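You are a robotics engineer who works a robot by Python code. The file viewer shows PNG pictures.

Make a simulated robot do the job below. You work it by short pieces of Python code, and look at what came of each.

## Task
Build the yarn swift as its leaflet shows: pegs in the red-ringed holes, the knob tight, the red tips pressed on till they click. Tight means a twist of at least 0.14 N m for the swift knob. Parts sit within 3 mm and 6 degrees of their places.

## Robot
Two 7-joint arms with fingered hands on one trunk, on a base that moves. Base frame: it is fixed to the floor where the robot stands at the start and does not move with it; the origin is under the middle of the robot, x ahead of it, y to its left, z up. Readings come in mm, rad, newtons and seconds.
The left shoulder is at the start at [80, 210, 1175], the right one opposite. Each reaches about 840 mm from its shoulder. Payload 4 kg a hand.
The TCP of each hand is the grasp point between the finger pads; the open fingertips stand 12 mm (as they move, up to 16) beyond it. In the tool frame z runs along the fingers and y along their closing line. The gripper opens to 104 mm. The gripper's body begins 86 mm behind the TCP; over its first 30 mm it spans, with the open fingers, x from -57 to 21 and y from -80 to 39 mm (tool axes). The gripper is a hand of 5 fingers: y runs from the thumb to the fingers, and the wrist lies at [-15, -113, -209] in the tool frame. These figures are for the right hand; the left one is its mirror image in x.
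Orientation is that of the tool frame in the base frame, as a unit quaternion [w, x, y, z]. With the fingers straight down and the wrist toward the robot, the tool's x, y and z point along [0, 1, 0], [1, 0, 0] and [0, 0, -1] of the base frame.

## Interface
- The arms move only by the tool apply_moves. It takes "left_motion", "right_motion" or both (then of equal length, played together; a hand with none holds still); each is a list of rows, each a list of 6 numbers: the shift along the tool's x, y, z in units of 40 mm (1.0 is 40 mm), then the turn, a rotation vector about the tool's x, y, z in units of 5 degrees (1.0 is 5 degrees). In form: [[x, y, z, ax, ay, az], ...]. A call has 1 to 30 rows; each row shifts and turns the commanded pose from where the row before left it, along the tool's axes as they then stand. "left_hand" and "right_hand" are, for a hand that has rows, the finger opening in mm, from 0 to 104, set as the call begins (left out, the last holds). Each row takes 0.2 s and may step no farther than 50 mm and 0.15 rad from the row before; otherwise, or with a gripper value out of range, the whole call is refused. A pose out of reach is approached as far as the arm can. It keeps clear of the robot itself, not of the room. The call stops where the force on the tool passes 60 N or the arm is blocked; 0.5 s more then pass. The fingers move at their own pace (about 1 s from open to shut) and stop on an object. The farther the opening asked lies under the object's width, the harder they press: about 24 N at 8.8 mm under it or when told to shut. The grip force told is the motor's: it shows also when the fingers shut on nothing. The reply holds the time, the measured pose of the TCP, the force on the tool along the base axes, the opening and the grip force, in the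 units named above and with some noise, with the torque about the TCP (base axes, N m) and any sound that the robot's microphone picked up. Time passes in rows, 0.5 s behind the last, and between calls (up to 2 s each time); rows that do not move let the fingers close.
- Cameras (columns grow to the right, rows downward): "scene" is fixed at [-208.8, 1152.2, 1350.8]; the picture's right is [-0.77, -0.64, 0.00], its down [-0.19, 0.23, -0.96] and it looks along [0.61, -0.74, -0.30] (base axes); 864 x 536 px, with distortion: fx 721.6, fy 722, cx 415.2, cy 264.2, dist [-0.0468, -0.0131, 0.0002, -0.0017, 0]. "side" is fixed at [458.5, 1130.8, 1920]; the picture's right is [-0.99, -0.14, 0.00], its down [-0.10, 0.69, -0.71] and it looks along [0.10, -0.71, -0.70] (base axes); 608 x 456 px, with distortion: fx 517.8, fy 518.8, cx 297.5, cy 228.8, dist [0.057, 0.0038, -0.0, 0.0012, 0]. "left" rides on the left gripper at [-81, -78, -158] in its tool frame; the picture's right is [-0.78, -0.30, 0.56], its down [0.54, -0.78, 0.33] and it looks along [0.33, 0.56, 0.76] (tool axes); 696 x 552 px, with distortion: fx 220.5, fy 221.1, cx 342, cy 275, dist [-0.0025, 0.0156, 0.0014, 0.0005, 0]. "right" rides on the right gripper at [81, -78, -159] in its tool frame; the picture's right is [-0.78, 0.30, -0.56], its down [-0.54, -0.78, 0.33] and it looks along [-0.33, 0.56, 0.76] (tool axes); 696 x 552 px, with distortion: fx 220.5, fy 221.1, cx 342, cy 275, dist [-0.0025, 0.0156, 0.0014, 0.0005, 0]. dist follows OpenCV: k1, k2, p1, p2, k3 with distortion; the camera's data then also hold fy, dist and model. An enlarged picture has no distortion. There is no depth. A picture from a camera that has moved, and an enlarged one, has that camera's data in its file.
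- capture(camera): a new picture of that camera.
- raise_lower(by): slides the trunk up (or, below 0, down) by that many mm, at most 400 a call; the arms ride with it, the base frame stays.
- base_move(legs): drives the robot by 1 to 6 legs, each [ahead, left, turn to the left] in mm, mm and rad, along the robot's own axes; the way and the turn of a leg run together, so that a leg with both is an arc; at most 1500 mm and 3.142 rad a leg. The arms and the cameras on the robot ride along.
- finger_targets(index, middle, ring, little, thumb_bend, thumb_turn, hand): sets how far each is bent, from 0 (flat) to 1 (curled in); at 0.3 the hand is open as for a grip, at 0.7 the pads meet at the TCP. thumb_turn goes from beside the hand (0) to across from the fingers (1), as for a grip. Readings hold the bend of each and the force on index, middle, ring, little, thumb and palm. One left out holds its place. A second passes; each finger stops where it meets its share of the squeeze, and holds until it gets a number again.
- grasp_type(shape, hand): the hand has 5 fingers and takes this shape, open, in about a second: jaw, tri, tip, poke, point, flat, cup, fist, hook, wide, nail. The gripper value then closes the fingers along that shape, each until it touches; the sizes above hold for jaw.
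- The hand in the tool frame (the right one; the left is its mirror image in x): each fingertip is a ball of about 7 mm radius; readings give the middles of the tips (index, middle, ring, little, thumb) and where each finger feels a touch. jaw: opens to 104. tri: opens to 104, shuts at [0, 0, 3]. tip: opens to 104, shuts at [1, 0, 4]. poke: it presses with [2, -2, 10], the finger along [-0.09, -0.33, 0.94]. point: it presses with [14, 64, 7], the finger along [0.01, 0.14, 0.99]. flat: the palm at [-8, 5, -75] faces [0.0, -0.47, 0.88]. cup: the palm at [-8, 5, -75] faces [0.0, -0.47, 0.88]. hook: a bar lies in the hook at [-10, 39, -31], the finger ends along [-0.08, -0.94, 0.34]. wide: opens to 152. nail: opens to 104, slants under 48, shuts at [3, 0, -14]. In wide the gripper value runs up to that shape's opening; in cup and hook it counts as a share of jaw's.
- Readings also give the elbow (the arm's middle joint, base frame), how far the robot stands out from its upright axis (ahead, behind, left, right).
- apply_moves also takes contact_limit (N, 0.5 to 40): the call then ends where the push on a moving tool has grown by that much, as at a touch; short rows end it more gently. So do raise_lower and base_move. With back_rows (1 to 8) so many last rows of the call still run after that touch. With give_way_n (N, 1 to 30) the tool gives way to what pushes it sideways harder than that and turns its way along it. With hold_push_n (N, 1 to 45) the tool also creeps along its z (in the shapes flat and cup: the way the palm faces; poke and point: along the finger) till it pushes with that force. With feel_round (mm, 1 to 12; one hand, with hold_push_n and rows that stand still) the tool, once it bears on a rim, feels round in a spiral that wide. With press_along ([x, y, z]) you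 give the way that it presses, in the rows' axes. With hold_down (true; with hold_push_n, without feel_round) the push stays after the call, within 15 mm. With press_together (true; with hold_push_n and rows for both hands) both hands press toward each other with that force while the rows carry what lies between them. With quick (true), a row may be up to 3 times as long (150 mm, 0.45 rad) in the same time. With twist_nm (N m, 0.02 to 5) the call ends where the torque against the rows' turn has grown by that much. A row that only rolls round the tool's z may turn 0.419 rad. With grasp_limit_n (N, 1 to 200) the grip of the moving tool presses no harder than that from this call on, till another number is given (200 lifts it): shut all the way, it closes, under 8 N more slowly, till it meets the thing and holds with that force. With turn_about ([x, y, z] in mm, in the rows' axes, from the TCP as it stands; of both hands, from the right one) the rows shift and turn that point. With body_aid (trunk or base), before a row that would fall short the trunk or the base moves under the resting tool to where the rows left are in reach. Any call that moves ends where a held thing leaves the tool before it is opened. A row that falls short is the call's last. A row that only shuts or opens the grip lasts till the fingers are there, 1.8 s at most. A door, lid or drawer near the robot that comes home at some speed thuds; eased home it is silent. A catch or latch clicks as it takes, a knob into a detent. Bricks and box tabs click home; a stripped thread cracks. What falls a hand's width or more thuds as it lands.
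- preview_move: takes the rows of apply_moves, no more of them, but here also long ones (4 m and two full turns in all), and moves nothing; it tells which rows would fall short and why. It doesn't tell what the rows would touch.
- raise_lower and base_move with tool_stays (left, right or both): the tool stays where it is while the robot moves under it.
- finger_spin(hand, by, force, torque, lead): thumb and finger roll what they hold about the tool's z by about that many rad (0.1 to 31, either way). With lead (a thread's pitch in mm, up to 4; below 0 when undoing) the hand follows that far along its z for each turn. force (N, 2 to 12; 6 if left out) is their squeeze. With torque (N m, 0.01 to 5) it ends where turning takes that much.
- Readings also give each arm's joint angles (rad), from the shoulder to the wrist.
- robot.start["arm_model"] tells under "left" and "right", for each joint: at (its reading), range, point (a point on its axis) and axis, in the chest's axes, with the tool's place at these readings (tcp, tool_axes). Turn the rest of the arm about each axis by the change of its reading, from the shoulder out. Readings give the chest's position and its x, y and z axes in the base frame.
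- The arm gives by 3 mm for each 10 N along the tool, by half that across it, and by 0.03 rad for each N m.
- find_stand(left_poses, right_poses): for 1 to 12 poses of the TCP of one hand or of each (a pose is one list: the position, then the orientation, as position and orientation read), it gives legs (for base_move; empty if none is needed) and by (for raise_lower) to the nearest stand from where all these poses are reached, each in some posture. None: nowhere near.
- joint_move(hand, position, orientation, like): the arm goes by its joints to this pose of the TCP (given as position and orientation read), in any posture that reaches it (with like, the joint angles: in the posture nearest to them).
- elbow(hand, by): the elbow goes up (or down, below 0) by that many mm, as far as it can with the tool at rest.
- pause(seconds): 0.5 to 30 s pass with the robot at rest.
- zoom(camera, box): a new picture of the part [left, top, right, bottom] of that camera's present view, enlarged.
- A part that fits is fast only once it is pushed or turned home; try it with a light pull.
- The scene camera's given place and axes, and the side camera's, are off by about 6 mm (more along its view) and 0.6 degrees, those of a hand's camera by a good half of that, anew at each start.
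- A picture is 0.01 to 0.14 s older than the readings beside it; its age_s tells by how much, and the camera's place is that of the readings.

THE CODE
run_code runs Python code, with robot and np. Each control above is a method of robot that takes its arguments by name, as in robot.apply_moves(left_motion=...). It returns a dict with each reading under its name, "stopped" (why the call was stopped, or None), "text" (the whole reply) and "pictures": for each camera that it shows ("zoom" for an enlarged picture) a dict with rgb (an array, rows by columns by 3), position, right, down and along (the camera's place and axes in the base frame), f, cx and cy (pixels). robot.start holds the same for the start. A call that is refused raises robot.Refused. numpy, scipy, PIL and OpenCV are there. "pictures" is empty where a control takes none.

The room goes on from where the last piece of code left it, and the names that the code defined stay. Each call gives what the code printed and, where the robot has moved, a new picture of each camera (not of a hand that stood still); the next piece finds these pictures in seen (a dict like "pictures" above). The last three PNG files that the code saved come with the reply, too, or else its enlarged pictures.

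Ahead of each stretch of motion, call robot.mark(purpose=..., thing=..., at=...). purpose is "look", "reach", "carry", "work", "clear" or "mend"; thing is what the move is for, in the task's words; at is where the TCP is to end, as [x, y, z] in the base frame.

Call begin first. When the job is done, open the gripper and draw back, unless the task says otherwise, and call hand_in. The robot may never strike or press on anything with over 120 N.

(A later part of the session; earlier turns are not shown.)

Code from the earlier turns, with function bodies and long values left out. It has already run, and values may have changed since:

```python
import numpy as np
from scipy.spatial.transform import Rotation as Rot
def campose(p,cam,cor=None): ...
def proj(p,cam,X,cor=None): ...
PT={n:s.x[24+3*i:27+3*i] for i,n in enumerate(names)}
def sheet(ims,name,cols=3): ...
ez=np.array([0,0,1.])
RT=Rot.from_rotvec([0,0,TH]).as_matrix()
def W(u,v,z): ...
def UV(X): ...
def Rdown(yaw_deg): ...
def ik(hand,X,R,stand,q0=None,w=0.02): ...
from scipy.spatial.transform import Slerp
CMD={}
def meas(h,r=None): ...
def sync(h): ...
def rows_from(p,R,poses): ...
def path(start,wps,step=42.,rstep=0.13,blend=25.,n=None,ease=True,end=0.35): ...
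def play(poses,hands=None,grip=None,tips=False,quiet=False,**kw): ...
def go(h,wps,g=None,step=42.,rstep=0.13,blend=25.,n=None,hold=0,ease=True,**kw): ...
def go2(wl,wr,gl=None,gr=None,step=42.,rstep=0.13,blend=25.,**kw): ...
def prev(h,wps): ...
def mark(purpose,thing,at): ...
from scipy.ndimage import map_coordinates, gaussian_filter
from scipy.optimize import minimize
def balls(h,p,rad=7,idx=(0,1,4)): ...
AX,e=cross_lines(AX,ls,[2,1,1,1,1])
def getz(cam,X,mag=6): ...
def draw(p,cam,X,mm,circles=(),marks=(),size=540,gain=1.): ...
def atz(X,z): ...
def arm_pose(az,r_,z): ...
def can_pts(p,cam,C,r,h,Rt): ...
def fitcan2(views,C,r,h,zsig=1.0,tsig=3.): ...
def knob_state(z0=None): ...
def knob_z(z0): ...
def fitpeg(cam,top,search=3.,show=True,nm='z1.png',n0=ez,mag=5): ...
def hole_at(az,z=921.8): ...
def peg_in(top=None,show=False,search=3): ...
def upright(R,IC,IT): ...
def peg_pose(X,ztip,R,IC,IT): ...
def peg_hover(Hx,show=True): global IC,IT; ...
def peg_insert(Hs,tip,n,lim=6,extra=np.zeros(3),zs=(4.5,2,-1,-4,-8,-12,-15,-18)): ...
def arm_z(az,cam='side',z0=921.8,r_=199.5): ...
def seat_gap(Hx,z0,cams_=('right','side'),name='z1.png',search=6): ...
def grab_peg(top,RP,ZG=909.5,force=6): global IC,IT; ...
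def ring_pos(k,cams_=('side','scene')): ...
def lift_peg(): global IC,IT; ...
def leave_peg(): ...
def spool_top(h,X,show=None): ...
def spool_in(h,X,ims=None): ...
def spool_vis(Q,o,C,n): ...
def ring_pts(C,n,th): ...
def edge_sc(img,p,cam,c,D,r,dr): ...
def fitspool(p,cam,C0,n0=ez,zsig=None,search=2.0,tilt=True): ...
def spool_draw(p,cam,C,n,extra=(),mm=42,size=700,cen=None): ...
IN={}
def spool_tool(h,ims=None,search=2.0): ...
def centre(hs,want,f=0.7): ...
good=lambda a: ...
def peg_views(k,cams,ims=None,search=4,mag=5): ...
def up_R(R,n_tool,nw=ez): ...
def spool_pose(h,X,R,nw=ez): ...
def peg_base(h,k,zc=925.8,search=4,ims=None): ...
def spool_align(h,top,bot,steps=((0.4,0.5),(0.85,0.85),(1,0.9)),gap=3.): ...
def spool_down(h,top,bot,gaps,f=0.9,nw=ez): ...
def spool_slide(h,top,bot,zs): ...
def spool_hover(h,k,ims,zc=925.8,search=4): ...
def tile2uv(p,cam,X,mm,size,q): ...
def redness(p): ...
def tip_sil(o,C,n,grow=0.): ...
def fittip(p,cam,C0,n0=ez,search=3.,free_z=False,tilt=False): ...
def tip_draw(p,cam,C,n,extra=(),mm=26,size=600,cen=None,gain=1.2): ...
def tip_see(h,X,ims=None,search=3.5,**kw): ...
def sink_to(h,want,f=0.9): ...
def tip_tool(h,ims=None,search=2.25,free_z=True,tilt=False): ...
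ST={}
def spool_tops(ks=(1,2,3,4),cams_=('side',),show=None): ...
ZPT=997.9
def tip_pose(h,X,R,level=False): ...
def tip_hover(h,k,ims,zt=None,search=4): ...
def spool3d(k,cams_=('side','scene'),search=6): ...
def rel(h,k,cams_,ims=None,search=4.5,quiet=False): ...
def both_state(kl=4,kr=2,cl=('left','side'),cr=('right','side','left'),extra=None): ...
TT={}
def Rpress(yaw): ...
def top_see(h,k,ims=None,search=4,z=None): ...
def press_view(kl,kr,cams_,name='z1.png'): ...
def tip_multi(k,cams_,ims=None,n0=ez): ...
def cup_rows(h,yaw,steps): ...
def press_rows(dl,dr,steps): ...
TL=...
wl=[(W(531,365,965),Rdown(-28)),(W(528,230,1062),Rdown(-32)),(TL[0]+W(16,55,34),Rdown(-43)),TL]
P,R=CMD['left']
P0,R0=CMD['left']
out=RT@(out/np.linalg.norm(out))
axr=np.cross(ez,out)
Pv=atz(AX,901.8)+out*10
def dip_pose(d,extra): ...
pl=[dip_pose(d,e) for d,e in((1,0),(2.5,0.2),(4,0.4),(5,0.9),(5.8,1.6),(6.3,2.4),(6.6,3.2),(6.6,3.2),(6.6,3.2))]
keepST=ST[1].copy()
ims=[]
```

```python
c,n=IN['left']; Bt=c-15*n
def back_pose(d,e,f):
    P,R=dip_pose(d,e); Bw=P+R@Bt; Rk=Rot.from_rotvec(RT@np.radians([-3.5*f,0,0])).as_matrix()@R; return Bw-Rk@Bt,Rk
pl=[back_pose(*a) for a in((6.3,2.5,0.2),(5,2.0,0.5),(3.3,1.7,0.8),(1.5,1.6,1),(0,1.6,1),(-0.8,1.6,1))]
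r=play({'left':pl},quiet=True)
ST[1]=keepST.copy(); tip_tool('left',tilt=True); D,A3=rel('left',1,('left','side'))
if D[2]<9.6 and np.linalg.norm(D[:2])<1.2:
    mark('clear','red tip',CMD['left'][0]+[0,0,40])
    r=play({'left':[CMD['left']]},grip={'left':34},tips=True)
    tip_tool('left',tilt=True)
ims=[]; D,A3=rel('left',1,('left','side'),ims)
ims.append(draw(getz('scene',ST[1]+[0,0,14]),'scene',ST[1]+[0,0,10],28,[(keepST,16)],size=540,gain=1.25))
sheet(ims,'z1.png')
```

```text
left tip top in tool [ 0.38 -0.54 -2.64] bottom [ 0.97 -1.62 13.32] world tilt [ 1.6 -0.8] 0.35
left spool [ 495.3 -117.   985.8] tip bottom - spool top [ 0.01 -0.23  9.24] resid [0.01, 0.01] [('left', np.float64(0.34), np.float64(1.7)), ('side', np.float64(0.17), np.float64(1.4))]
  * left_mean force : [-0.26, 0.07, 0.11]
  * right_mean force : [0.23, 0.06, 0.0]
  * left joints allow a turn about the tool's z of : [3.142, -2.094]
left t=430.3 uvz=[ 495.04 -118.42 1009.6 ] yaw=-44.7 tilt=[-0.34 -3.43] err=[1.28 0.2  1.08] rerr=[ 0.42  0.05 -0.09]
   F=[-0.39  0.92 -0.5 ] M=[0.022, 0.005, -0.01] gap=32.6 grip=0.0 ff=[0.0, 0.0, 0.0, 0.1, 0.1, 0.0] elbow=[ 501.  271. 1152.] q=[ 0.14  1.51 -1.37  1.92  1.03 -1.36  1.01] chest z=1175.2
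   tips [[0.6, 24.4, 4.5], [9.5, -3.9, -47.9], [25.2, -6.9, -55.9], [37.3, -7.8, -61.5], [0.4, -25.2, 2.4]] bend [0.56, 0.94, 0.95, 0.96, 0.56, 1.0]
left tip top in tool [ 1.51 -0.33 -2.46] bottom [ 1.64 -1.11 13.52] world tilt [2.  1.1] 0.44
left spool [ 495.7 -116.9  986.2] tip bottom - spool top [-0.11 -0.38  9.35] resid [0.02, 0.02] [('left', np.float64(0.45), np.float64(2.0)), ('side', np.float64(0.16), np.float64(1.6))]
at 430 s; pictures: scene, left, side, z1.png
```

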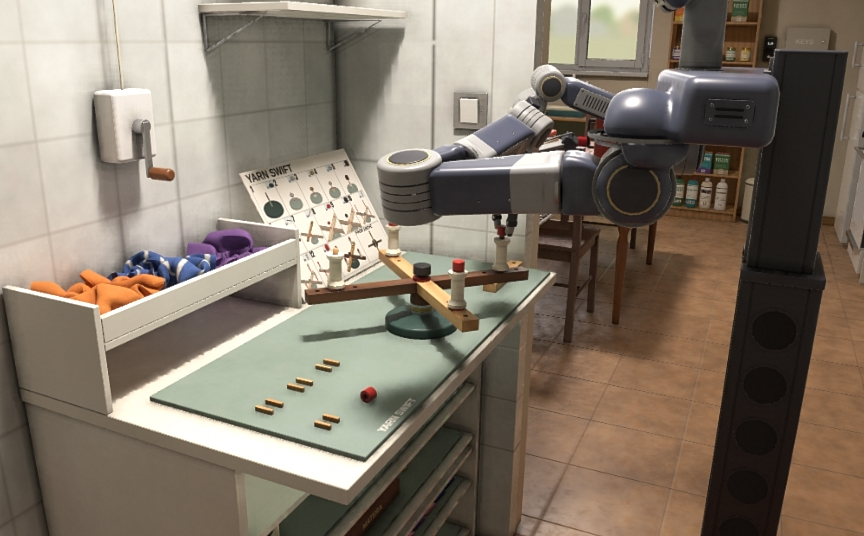

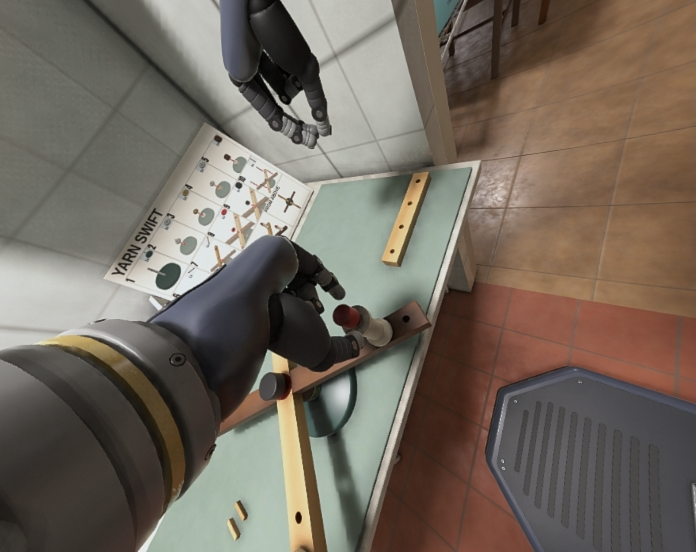

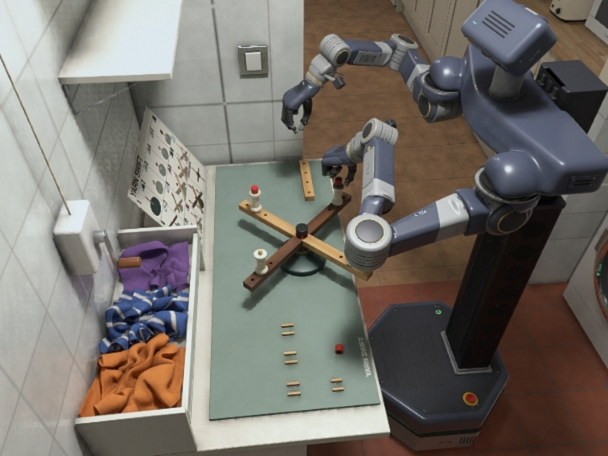

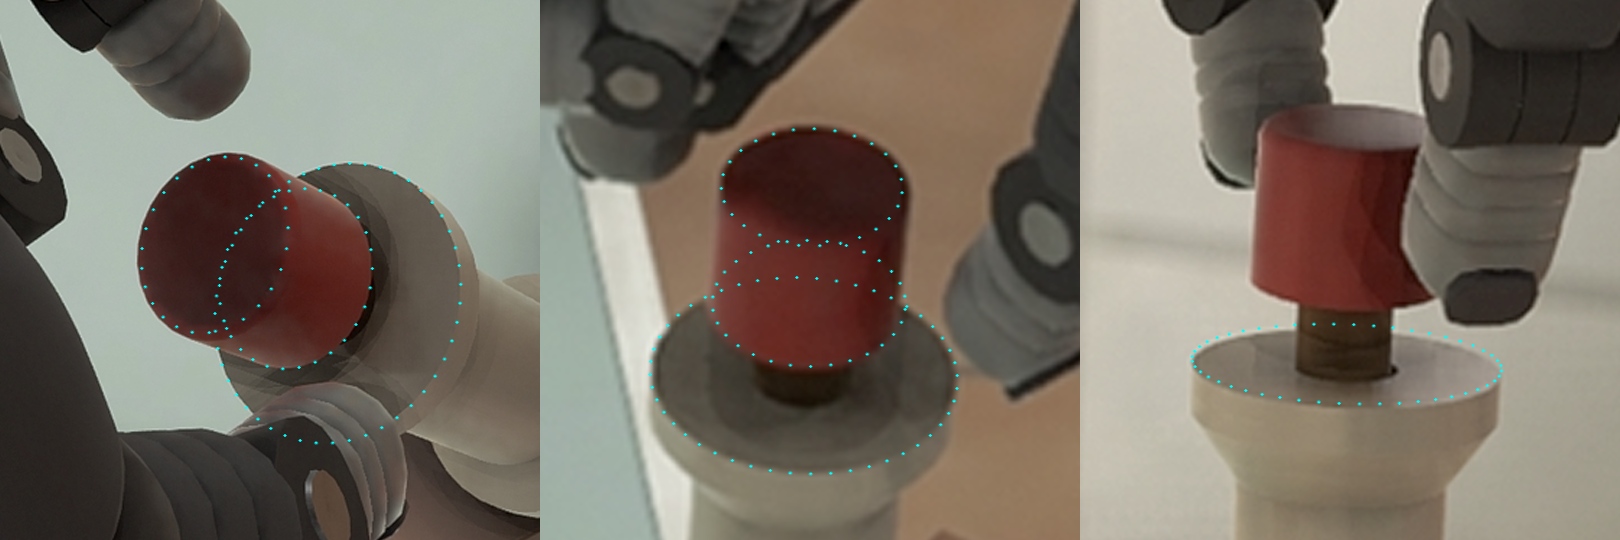

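```python
def fit_lying(cams_,X0,az0,ims=None,zc=840.3,search=2):
    ps={cam:getz(cam,X0,6) for cam in cams_}; im={c:redness(p) for c,p in ps.items()}
    def pose(x):
        a=np.radians(az0+x[2]*5); d=RT@np.array([np.cos(a),np.sin(a),0]); M=atz(X0+RT@[x[0],x[1],0],zc); return M,d
    def sc(x,dr):
        M,d=pose(x); t=0
        for cam,p in ps.items():
            o,_=campose(p,cam); n=-d+1e-3*ez; C=M+8*n
            Q,N=tip_sil(o,C,n) if (o-C)@n>0 else tip_sil(o,M-8*n,-n)
            a=proj(p,cam,Q-N*dr); b=proj(p,cam,Q+N*dr)
            t+=np.mean(np.clip(map_coordinates(im[cam],[a[:,1],a[:,0]],order=1,mode='nearest')-map_coordinates(im[cam],[b[:,1],b[:,0]],order=1,mode='nearest'),0,1)**0.8)
        return -t/len(ps)
    g=np.arange(-search,search+.1,1.)
    b=min((sc([i,j,k],0.9),i,j,k) for i in g for j in g for k in(-2,-1,0,1,2)); x=np.array(b[1:],float)
    for dr in(0.6,0.3):
        s=minimize(sc,x,args=(dr,),method='Nelder-Mead',options=dict(xatol=0.01,fatol=1e-6,initial_simplex=np.vstack([x,x+0.5*np.eye(3)]))); x=s.x
    M,d=pose(x); print('lying',cams_,UV(M).round(2),'open end azimuth',round(az0+x[2]*5,1),round(-s.fun,2))
    if ims is not None:
        for cam,p in ps.items(): ims.append(draw(p,cam,M,24,[(M+8*d,10,d+1e-3*ez),(M-7*d,10,d+1e-3*ez),(M+8*d,5.2,d+1e-3*ez)],size=540,gain=1.25))
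    return M,az0+x[2]*5
ims=[]; ML,AZL=fit_lying(('side','scene'),PT['tA'],82,ims); sheet(ims,'z1.png')
def R_from(open_dir,ydir,a):
    """left tool frame with the tip's open direction at (cos a,0,sin a)"""
    y=ydir/np.linalg.norm(ydir); w=np.cross(open_dir,y); ca,sa=np.cos(np.radians(a)),np.sin(np.radians(a))
    return np.c_[ca*open_dir-sa*w,y,sa*open_dir+ca*w]
hd=lambda az:RT@np.array([np.cos(np.radians(az)),np.sin(np.radians(az)),0])
AL=17
Rpick=R_from(hd(AZL),hd(AZL-90),AL); print(np.linalg.det(Rpick),UV(Rpick[:,2]))
WL=np.array([-0.2,-0.6,3.4]); Gp=ML-Rpick@WL
print('camera at pick',UV(Gp+Rpick@[-81,-78,-159]).round(0))
sync('left'); P,R=CMD['left']
for phi in(-85,-70,-55):
    Rpl=R_from(-ez,hd(phi+90),AL); Gq=atz(ST[3],ZPT+8+8)-Rpl@WL
    wps=[(atz(P,1060),R),(W(540,230,1050),Rdown(-20)),(Gp+[0,0,60],Rpick),(Gp,Rpick),(Gp+[0,0,120],Rpick),(Gq+W(-40,70,30),Rpl),(Gq,Rpl)]
    rows=rows_from(P,R,path((P,R),wps,step=60,rstep=0.25,blend=5,n=30))
    t=robot.preview_move(left_motion=rows)['text']; print(phi,UV(Gq+Rpl@[15,-113,-209]).round(0),t[:330])
    print(ik('left',Gq,Rpl,(130,0,0,1176)))
```

```text
lying ('side', 'scene') [552.59 314.57 840.3 ] open end azimuth 81.9 0.41
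1.0 [ 0.04  0.29 -0.96]
camera at pick [458. 202. 972.]
-85 [ 595.  318. 1061.] every row is in reach
left fingertips at the last pose, as now bent (base frame): [[699.0, 297.0, 1013.0], [656.0, 338.0, 1020.0], [649.0, 349.0, 1007.0], [645.0, 357.0, 997.0], [652.0, 283.0, 1014.0]]
(array([ 0.77,  0.67, -0.75,  1.47,  1.43, -0.97,  0.5 ]), np.float64(6.93103085190024e-05), array([324.13, 342.35, 932.23]))
-70 [ 548.  278. 1061.] every row is in reach
left fingertips at the last pose, as now bent (base frame): [[696.0, 303.0, 1013.0], [644.0, 331.0, 1020.0], [634.0, 340.0, 1007.0], [628.0, 347.0, 997.0], [655.0, 277.0, 1014.0]]
(array([ 0.78,  0.51, -0.78,  1.7 ,  0.99, -0.83,  0.85]), np.float64(0.00017270606866596263), array([292.59, 314.67, 907.11]))
-55 [ 514.  227. 1061.] every row is in reach
left fingertips at the last pose, as now bent (base frame): [[693.0, 308.0, 1013.0], [634.0, 322.0, 1020.0], [623.0, 328.0, 1007.0], [615.0, 333.0, 997.0], [659.0, 272.0, 1014.0]]
(array([ 0.62,  0.35, -0.68,  1.86,  0.43, -0.79,  1.23]), np.float64(0.0003370353830183983), array([271.52, 271.47, 888.67]))
at 430 s; pictures: scene, side, z1.png
```

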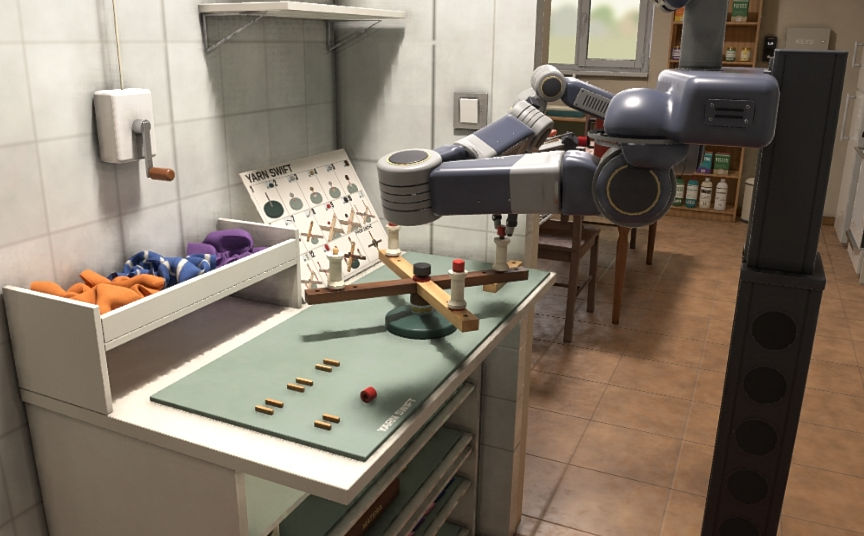

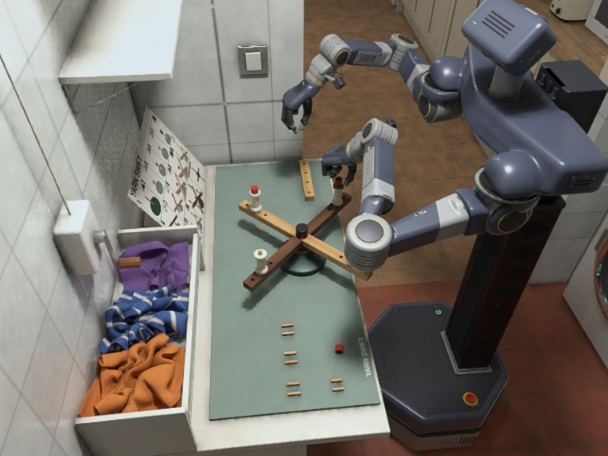

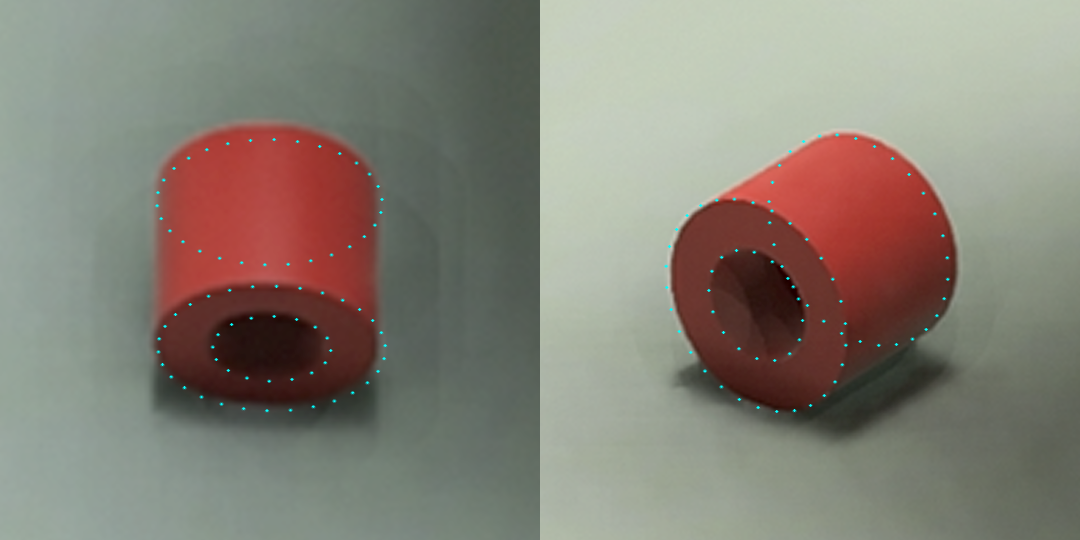

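```python
ML=W(552.8,314.0,840.3); Gp=ML-Rpick@WL
TT[1]=W(495.8,-116.9,1011.5); R1=Rdown(20); G1=TT[1]-R1@[0,1.6,10.4]
sync('left'); sync('right'); (PL,RL0),(PR,RR0)=CMD['left'],CMD['right']
mark('mend','red tip',Gp)
play({'left':[(PL+[0,0,z],RL0) for z in(6,20,42)]},quiet=True)
Rmid=Slerp([0,1],Rot.from_matrix([Rdown(-25),Rpick]))(0.45).as_matrix()
wl=[(W(505,-80,1064),Rdown(-43)),(W(540,240,1058),Rmid),(Gp+[0,0,85],Rpick),(Gp+[0,0,20],Rpick)]
wr=[(W(560,-250,1060),Rdown(16)),(G1+W(4,-10,24),R1),(G1+[0,0,11],R1)]
go2(wl,wr,gl=33,step=36,blend=30,tips=True)
ims=[]; ML2,AZ2=fit_lying(('left',),ML,AZL,ims,search=3); P,R=meas('left'); print('in tool',(R.T@(ML2-P)).round(2))
top_see('right',1,ims)
for cam in('side','scene'): 
    ims.append(draw(getz(cam,TT[1]),cam,TT[1],30,size=540,gain=1.25))
for cam in('side','scene'): 
    ims.append(draw(getz(cam,ML+[0,0,10]),cam,ML+[0,0,10],36,size=540,gain=1.25))
sheet(ims,'z1.png')
```

```text
* left joints allow a turn about the tool's z of : [3.84, -1.396]
  * right joints allow a turn about the tool's z of : [0.0, -3.316]
left t=436.0 uvz=[553.46 313.16 862.3 ] yaw=-8.3 tilt=[ 2.49 16.58] err=[ 0.18  0.04 -1.31] rerr=[ 0.   -0.08 -0.15]
   F=[-0.24  0.27  0.3 ] M=[0.032, 0.003, -0.01] gap=32.6 grip=0.0 ff=[0.0, 0.1, 0.0, 0.0, 0.0, 0.0] elbow=[ 203.  474. 1026.] q=[ 1.52  1.05 -1.79  2.12  0.47 -1.21  0.46] chest z=1173.3
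   tips [[0.6, 24.4, 4.5], [9.5, -3.9, -47.9], [25.0, -6.8, -55.3], [37.3, -7.8, -61.5], [0.4, -25.2, 2.4]] bend [0.56, 0.93, 0.95, 0.96, 0.56, 1.0]
right t=436.0 uvz=[ 494.75 -118.76 1033.4 ] yaw=19.9 tilt=[-0.22 -0.42] err=[ 0.46 -1.31  0.5 ] rerr=[-0.42  0.22 -0.05]
   F=[-0.22  0.36  0.2 ] M=[0.027, -0.017, 0.03] gap=3.8 grip=0.1 ff=[0.0, 0.0, 0.0, 0.0, 0.0, 0.1] elbow=[ 357. -465. 1218.] q=[ 0.97  1.74 -1.26  2.33  1.35 -1.36  1.08] chest z=1173.3
   tips [[8.2, 9.5, 3.9], [-8.0, 8.9, 4.1], [-25.3, -7.1, -55.8], [-36.6, -8.2, -61.8], [0.0, -9.9, 3.3]] bend [0.69, 0.68, 0.95, 0.96, 0.68, 1.0]
lying ('left',) [550.87 312.08 840.3 ] open end azimuth 79.3 0.53
in tool [-7.82 -2.44 20.61]
right top [ 497.05 -117.43 1011.5 ] in tool [ 0.58  2.75 21.88] 0.26 | free z [ 1.3   1.93 20.26] 0.28
at 436 s; pictures: scene, right, left, side, z1.png
```

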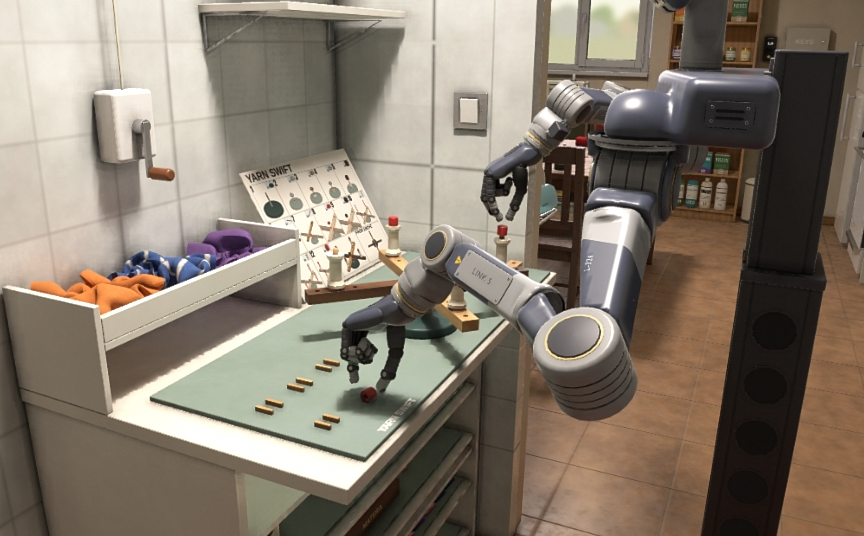

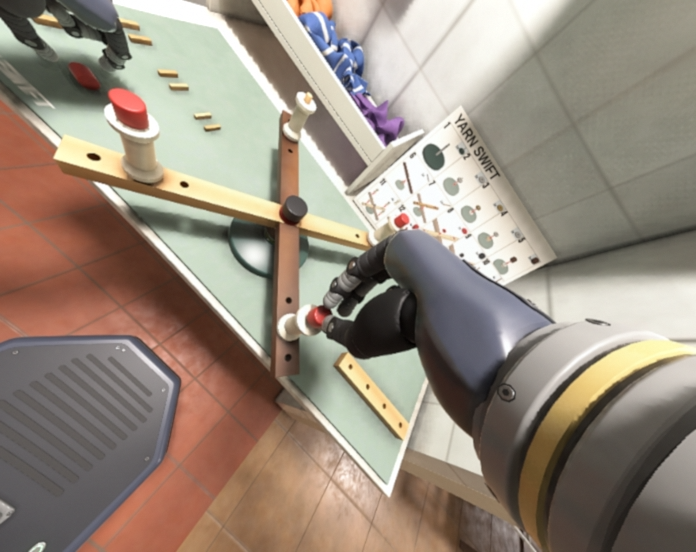

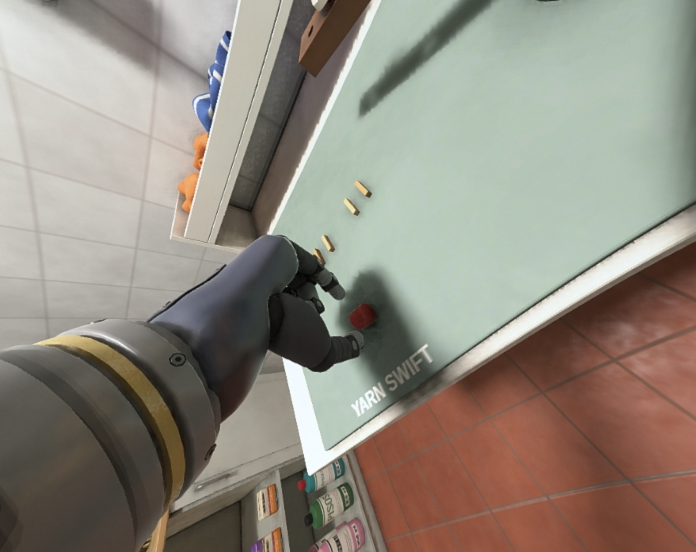

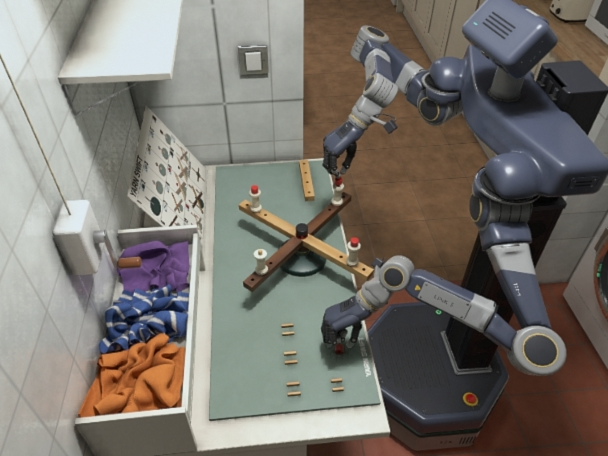

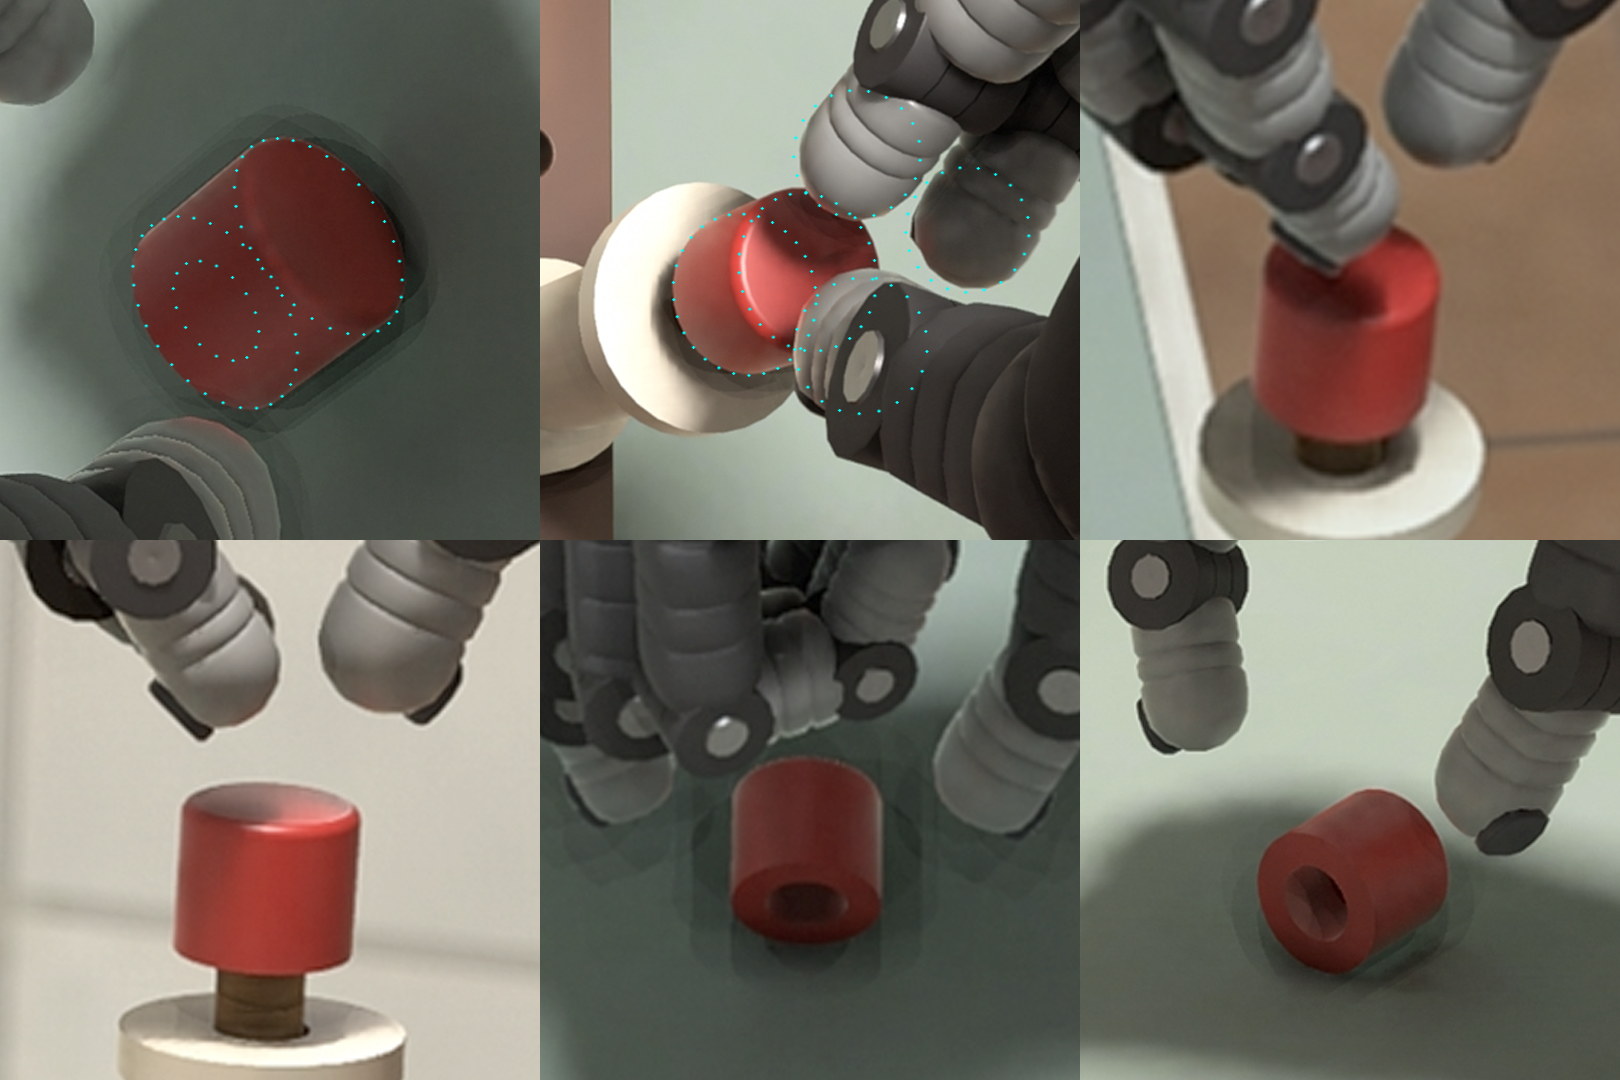

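```python
sync('left'); P,R=CMD['left']
r=play({'left':[(P+W(-0.5*a,-0.5*a,-20.8*b),R) for a,b in((0.6,0.2),(1,0.5),(1,0.78),(1,0.93),(1,1))]},contact_limit=3,tips=True)
def lying_tool(h,c0,n0,ims=None,search=2.25):
    """5-dof in-tool fit of a tip held across the fingers; c0 = its middle, n0 = direction of the closed end"""
    P,R=meas(h); M0=P+R@c0; nw=R@n0; p=getz(h,M0,6); img=redness(p); o,_=campose(p,h)
    view=(M0-o)/np.linalg.norm(M0-o); e1=np.cross(view,nw); e1/=np.linalg.norm(e1); e2=np.cross(view,e1); f2=np.cross(nw,e1)
    def pose(x):
        n=nw+(e1*x[3]+f2*x[4])/16; n/=np.linalg.norm(n); return M0+e1*x[0]+e2*x[1]+view*x[2],n
    def sc(x,dr):
        M,n=pose(x); Q,N=tip_sil(o,M+8*n,n); a=proj(p,h,Q-N*dr); b=proj(p,h,Q+N*dr)
        d=map_coordinates(img,[a[:,1],a[:,0]],order=1,mode='nearest')-map_coordinates(img,[b[:,1],b[:,0]],order=1,mode='nearest')
        return -np.mean(np.clip(d,0,1)**0.8)+0.002*x[2]**2+0.003*(x[3]**2+x[4]**2)
    g=np.arange(-search,search+.01,0.75); b=min((sc([i,j,0,0,0],0.7),i,j) for i in g for j in g); x=np.array([b[1],b[2],0,0,0.])
    for dr in(0.6,0.25):
        s=minimize(sc,x,args=(dr,),method='Nelder-Mead',options=dict(xatol=0.01,fatol=1e-6,initial_simplex=np.vstack([x,x+0.5*np.eye(5)]))); x=s.x
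    M,n=pose(x); c,nt=R.T@(M-P),R.T@n; IN[h]=(c+8*nt,nt)
    print(h,'middle in tool',c.round(2),'closed end dir',nt.round(3),'world',UV(n).round(3),round(-s.fun,2))
    if ims is not None: ims.append(tip_draw(p,h,M+8*n,n,balls(h,p,idx=(0,4)),mm=30,size=540,gain=1.5))
    return c,nt
N0=-np.array([np.cos(np.radians(AL)),0,np.sin(np.radians(AL))])
ims=[]; cM,nM=lying_tool('left',np.array([0.2,-0.6,3.5]),N0,ims,search=3)
for cam in('side','scene'): ims.append(draw(getz(cam,ML),cam,ML,36,size=540,gain=1.4))
sheet(ims,'z1.png')
```

```text
* left joints allow a turn about the tool's z of : [3.84, -1.396]
left t=437.4 uvz=[554.25 314.31 842.4 ] yaw=-8.3 tilt=[ 2.49 16.58] err=[1.29 1.64 0.9 ] rerr=[0. 0. 0.]
   F=[-0.17  0.14 -0.6 ] M=[-0.015, 0.024, 0.0] gap=32.6 grip=0.1 ff=[0.0, 0.0, 0.0, 0.1, 0.0, 0.1] elbow=[ 196.  468. 1021.] q=[ 1.54  1.02 -1.86  2.08  0.41 -1.15  0.47] chest z=1175.0
   tips [[0.6, 24.4, 4.5], [9.5, -3.9, -47.9], [25.0, -6.8, -55.3], [37.3, -7.8, -61.5], [0.4, -25.2, 2.4]] bend [0.56, 0.93, 0.95, 0.96, 0.56, 1.0]
left middle in tool [-2.19 -2.68  0.72] closed end dir [-0.93 -0.06 -0.35] world [-0.2  -0.98  0.06] 0.44
at 437 s; pictures: scene, left, side, z1.png
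```

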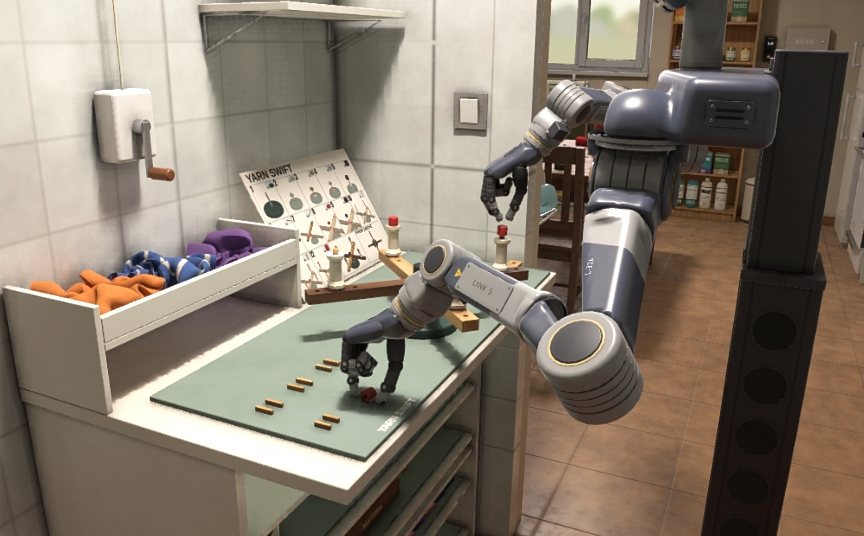

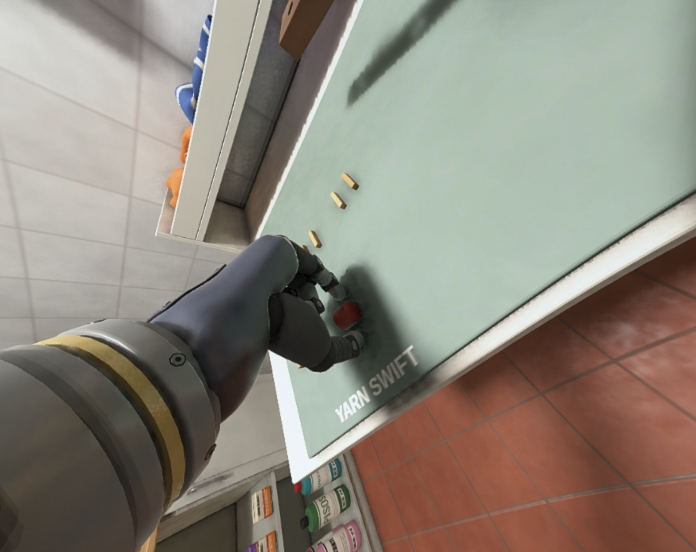

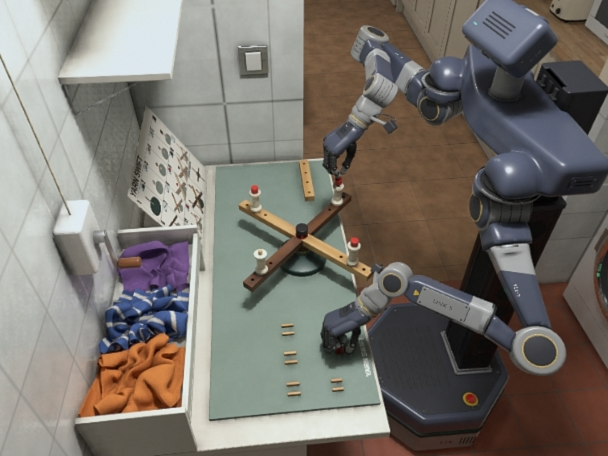

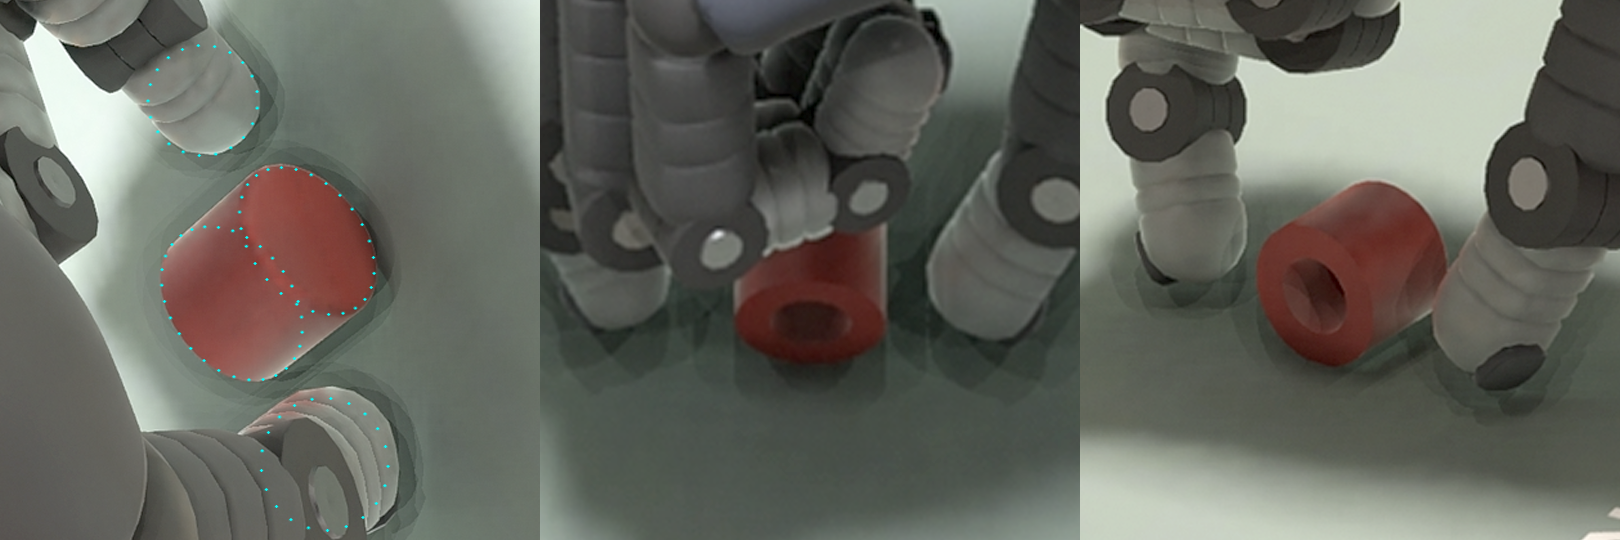

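```python
sync('left'); P,R=CMD['left']
play({'left':[(P+W(-0.7,-0.4,0.7),R)]},quiet=True)
r=play({'left':[CMD['left']]},grip={'left':0},grasp_limit_n=4.5,tips=True)
c0,n0=lying_tool('left',np.array([-0.5,-1,3.2]),nM)
if r['left_finger forces'][0]>2:
    sync('left'); P,R=CMD['left']; mark('carry','red tip',atz(ST[3],1010))
    r=play({'left':[(P+[0,0,z],R) for z in(2,6,12,18)]},tips=True)
ims=[]; cM,nM=lying_tool('left',c0,n0,ims); P,R=meas('left'); print('creep',(cM-c0).round(2))
for cam in('side','scene'): ims.append(draw(getz(cam,P),cam,P-[0,0,3],36,size=540,gain=1.4))
sheet(ims,'z1.png')
```

```text
* left_mean force : [0.02, 0.18, 0.19]
  * left_touch : [[-0.9, 7.2, 3.0], None, None, None, [-1.4, -11.8, 2.5]]
  * right_mean force : [0.07, 0.06, -0.08]
  * left joints allow a turn about the tool's z of : [3.84, -1.396]
left t=439.7 uvz=[553.14 314.37 842.9 ] yaw=-8.3 tilt=[ 2.49 16.58] err=[-0.42  0.47 -0.2 ] rerr=[0. 0. 0.]
   F=[-0.43 -0.51  0.1 ] M=[0.022, 0.005, -0.01] gap=16.2 grip=4.3 ff=[3.8, 0.1, 0.0, 0.0, 4.1, 0.1] elbow=[ 197.  467. 1020.] q=[ 1.54  1.02 -1.86  2.08  0.41 -1.16  0.47] chest z=1175.0
   tips [[-0.7, 13.2, 4.2], [7.9, -2.7, -51.8], [25.5, -6.4, -60.0], [36.1, -7.8, -66.1], [-0.2, -17.0, 2.9]] bend [0.65, 0.96, 0.98, 0.99, 0.63, 1.0]
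left middle in tool [-1.78 -2.88  0.77] closed end dir [-0.94 -0.08 -0.34] world [-0.22 -0.97  0.04] 0.39
  * left_touch : [[-0.9, 8.4, 2.7], None, None, None, [-0.3, -11.1, 3.2]]
  * left joints allow a turn about the tool's z of : [3.84, -1.396]
left t=440.8 uvz=[553.12 313.04 859.6 ] yaw=-8.3 tilt=[ 2.46 16.43] err=[-0.02 -1.33 -1.3 ] rerr=[-0.16  0.03  0.  ]
   F=[0.53 0.08 0.2 ] M=[0.005, 0.019, 0.02] gap=15.5 grip=4.6 ff=[3.9, 0.0, 0.0, 0.0, 4.0, 0.0] elbow=[ 199.  470. 1026.] q=[ 1.53  1.05 -1.81  2.11  0.46 -1.2   0.47] chest z=1175.0
   tips [[-0.7, 13.2, 4.2], [7.9, -3.0, -56.0], [25.1, -6.3, -63.5], [36.7, -7.6, -67.8], [-0.2, -17.0, 2.9]] bend [0.65, 0.99, 1.0, 1.0, 0.63, 1.0]
left middle in tool [-1.84 -2.75  0.98] closed end dir [-0.94 -0.06 -0.33] world [-0.2  -0.98  0.04] 0.45
creep [-0.06  0.13  0.21]
at 441 s; pictures: scene, left, side, z1.png
```

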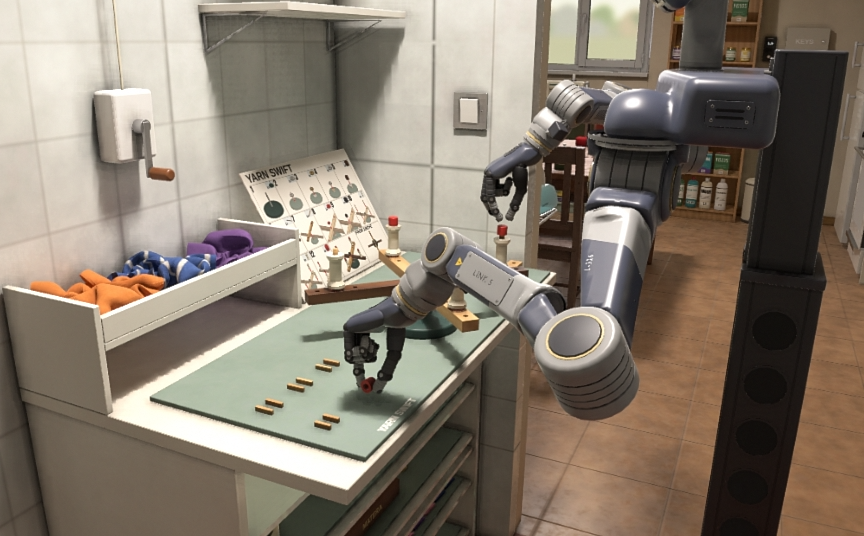

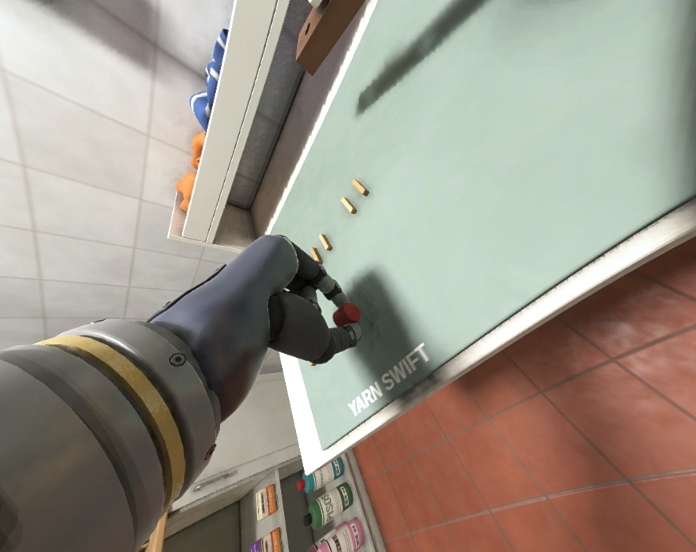

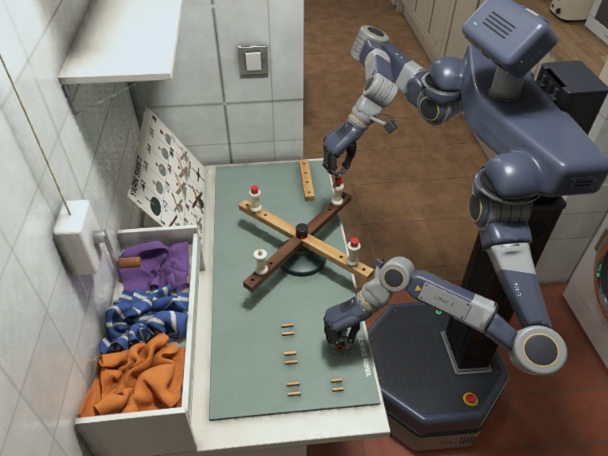

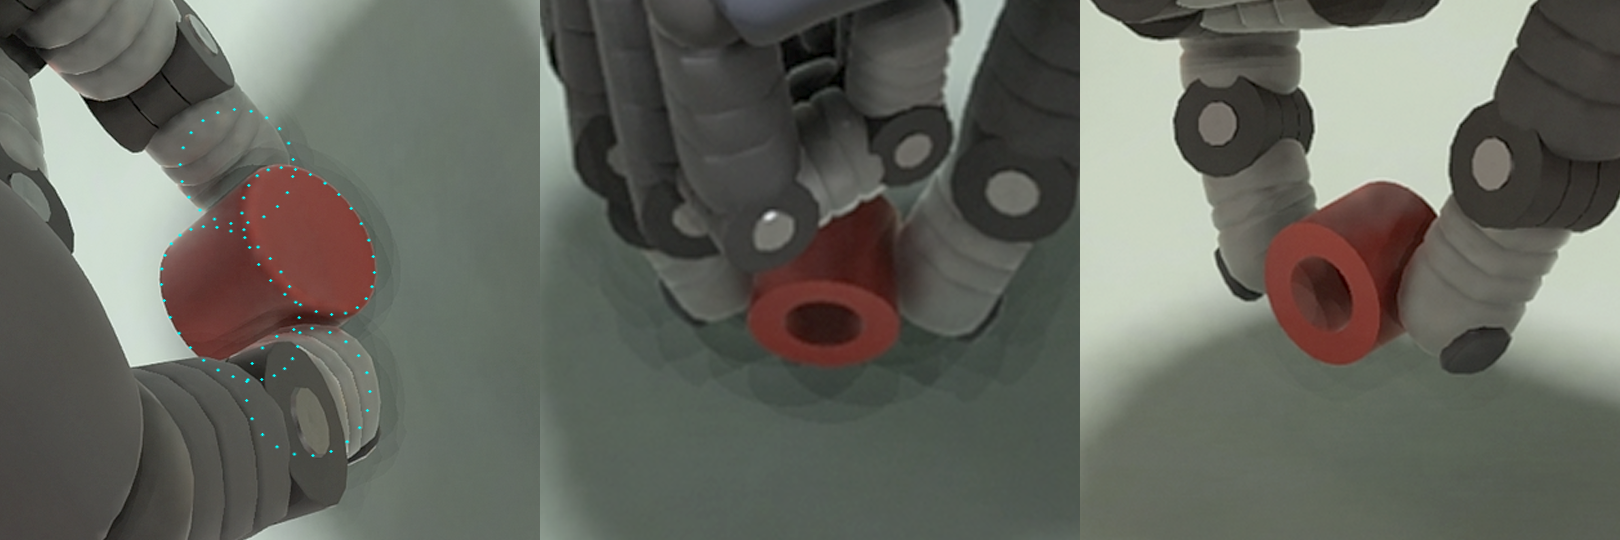

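```python
nt=np.array([-0.947,-0.04,-0.315]); nt/=np.linalg.norm(nt); cM=np.array([-0.7,-1.7,3.2]); IN['left']=(cM+8*nt,nt)
spool_tops((3,),('side',))
sync('left'); sync('right'); (PL,RL0),(PR,RR0)=CMD['left'],CMD['right']
Rpl=R_from(-ez,hd(-72+90),AL); TL=tip_pose('left',atz(ST[3],ZPT+9),Rpl,level=True)
sl=Slerp([0,1],Rot.from_matrix([RL0,TL[1]]))
wl=[(PL+W(3,3,55),sl(0.08).as_matrix()),(W(610,285,985),sl(0.55).as_matrix()),(TL[0]+W(-25,55,20),TL[1]),TL]
wr=[(PR+W(0.35,1.1,-5),RR0),(PR+W(0.35,1.1,-10.2),RR0)]
print(prev('left',wl)[:60])
mark('carry','red tip',TL[0])
go2(wl,wr,step=26,rstep=0.11,blend=35,tips=True)
ims=[]; c0=cM; cM2,nM=lying_tool('left',cM,nt); IN['left']=(cM+8*nt,nt)
D,A3=rel('left',3,('left','side','right'),ims)
ims.append(draw(getz('scene',ST[3]+[0,0,14]),'scene',ST[3]+[0,0,14],28,[(ST[3],16)],size=540,gain=1.25))
for cam in('side','scene'): ims.append(draw(getz(cam,TT[1]),cam,TT[1],30,size=540,gain=1.25))
sheet(ims,'z1.png')
```

```text
3 side [724.9 121.4 986.9] 2.2
every row is in reach
left fingertips at the last pose, as n
  * left_touch : [[-0.6, 8.0, 3.3], None, None, None, [-1.5, -11.0, 3.0]]
  * left joints allow a turn about the tool's z of : [0.175, -2.793]
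  * right joints allow a turn about the tool's z of : [0.0, -3.665]
left t=445.3 uvz=[ 726.06  124.86 1016.7 ] yaw=18.2 tilt=[ 16.23 -51.85] err=[ 0.55 -0.17  1.52] rerr=[0.1  0.13 0.15]
   F=[-0.66  0.68  0.  ] M=[-0.022, -0.005, 0.02] gap=15.8 grip=4.1 ff=[3.8, 0.0, 0.1, 0.0, 3.7, 0.0] elbow=[302. 391. 955.] q=[ 1.02  0.78 -1.18  1.69  1.13 -0.68  1.05] chest z=1176.0
   tips [[-0.7, 13.2, 4.2], [7.9, -3.0, -56.0], [25.1, -6.3, -63.5], [36.7, -7.6, -67.8], [-0.2, -17.0, 2.9]] bend [0.65, 0.99, 1.0, 1.0, 0.64, 1.0]
right t=445.3 uvz=[ 495.83 -115.62 1021.4 ] yaw=19.8 tilt=[-0.22 -0.42] err=[ 0.63  2.06 -1.8 ] rerr=[ 0.  0. -0.]
   F=[-0.    0.41  0.6 ] M=[-0.005, 0.022, 0.0] gap=5.3 grip=0.1 ff=[0.0, 0.0, 0.0, 0.1, 0.3, 0.1] elbow=[ 360. -466. 1216.] q=[ 0.96  1.72 -1.31  2.34  1.29 -1.34  1.1 ] chest z=1176.0
   tips [[8.2, 9.5, 3.9], [-9.0, 9.4, 3.1], [-25.3, -7.1, -55.8], [-36.6, -8.2, -61.8], [0.0, -9.9, 3.3]] bend [0.69, 0.69, 0.95, 0.96, 0.68, 1.0]
left middle in tool [-1.51 -1.96  2.25] closed end dir [-0.95 -0.05 -0.3 ] world [-0.   -0.02  1.  ] 0.36
left spool [723.2 122.7 988. ] tip bottom - spool top [ 1.82 -1.79 21.06] resid [1.86, 3.91, 2.21] [('left', np.float64(0.35), np.float64(0.7)), ('side', np.float64(0.29), np.float64(0.8)), ('right', np.float64(0.29), np.float64(2.7))]
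at 445 s; pictures: scene, right, left, side, z1.png
```

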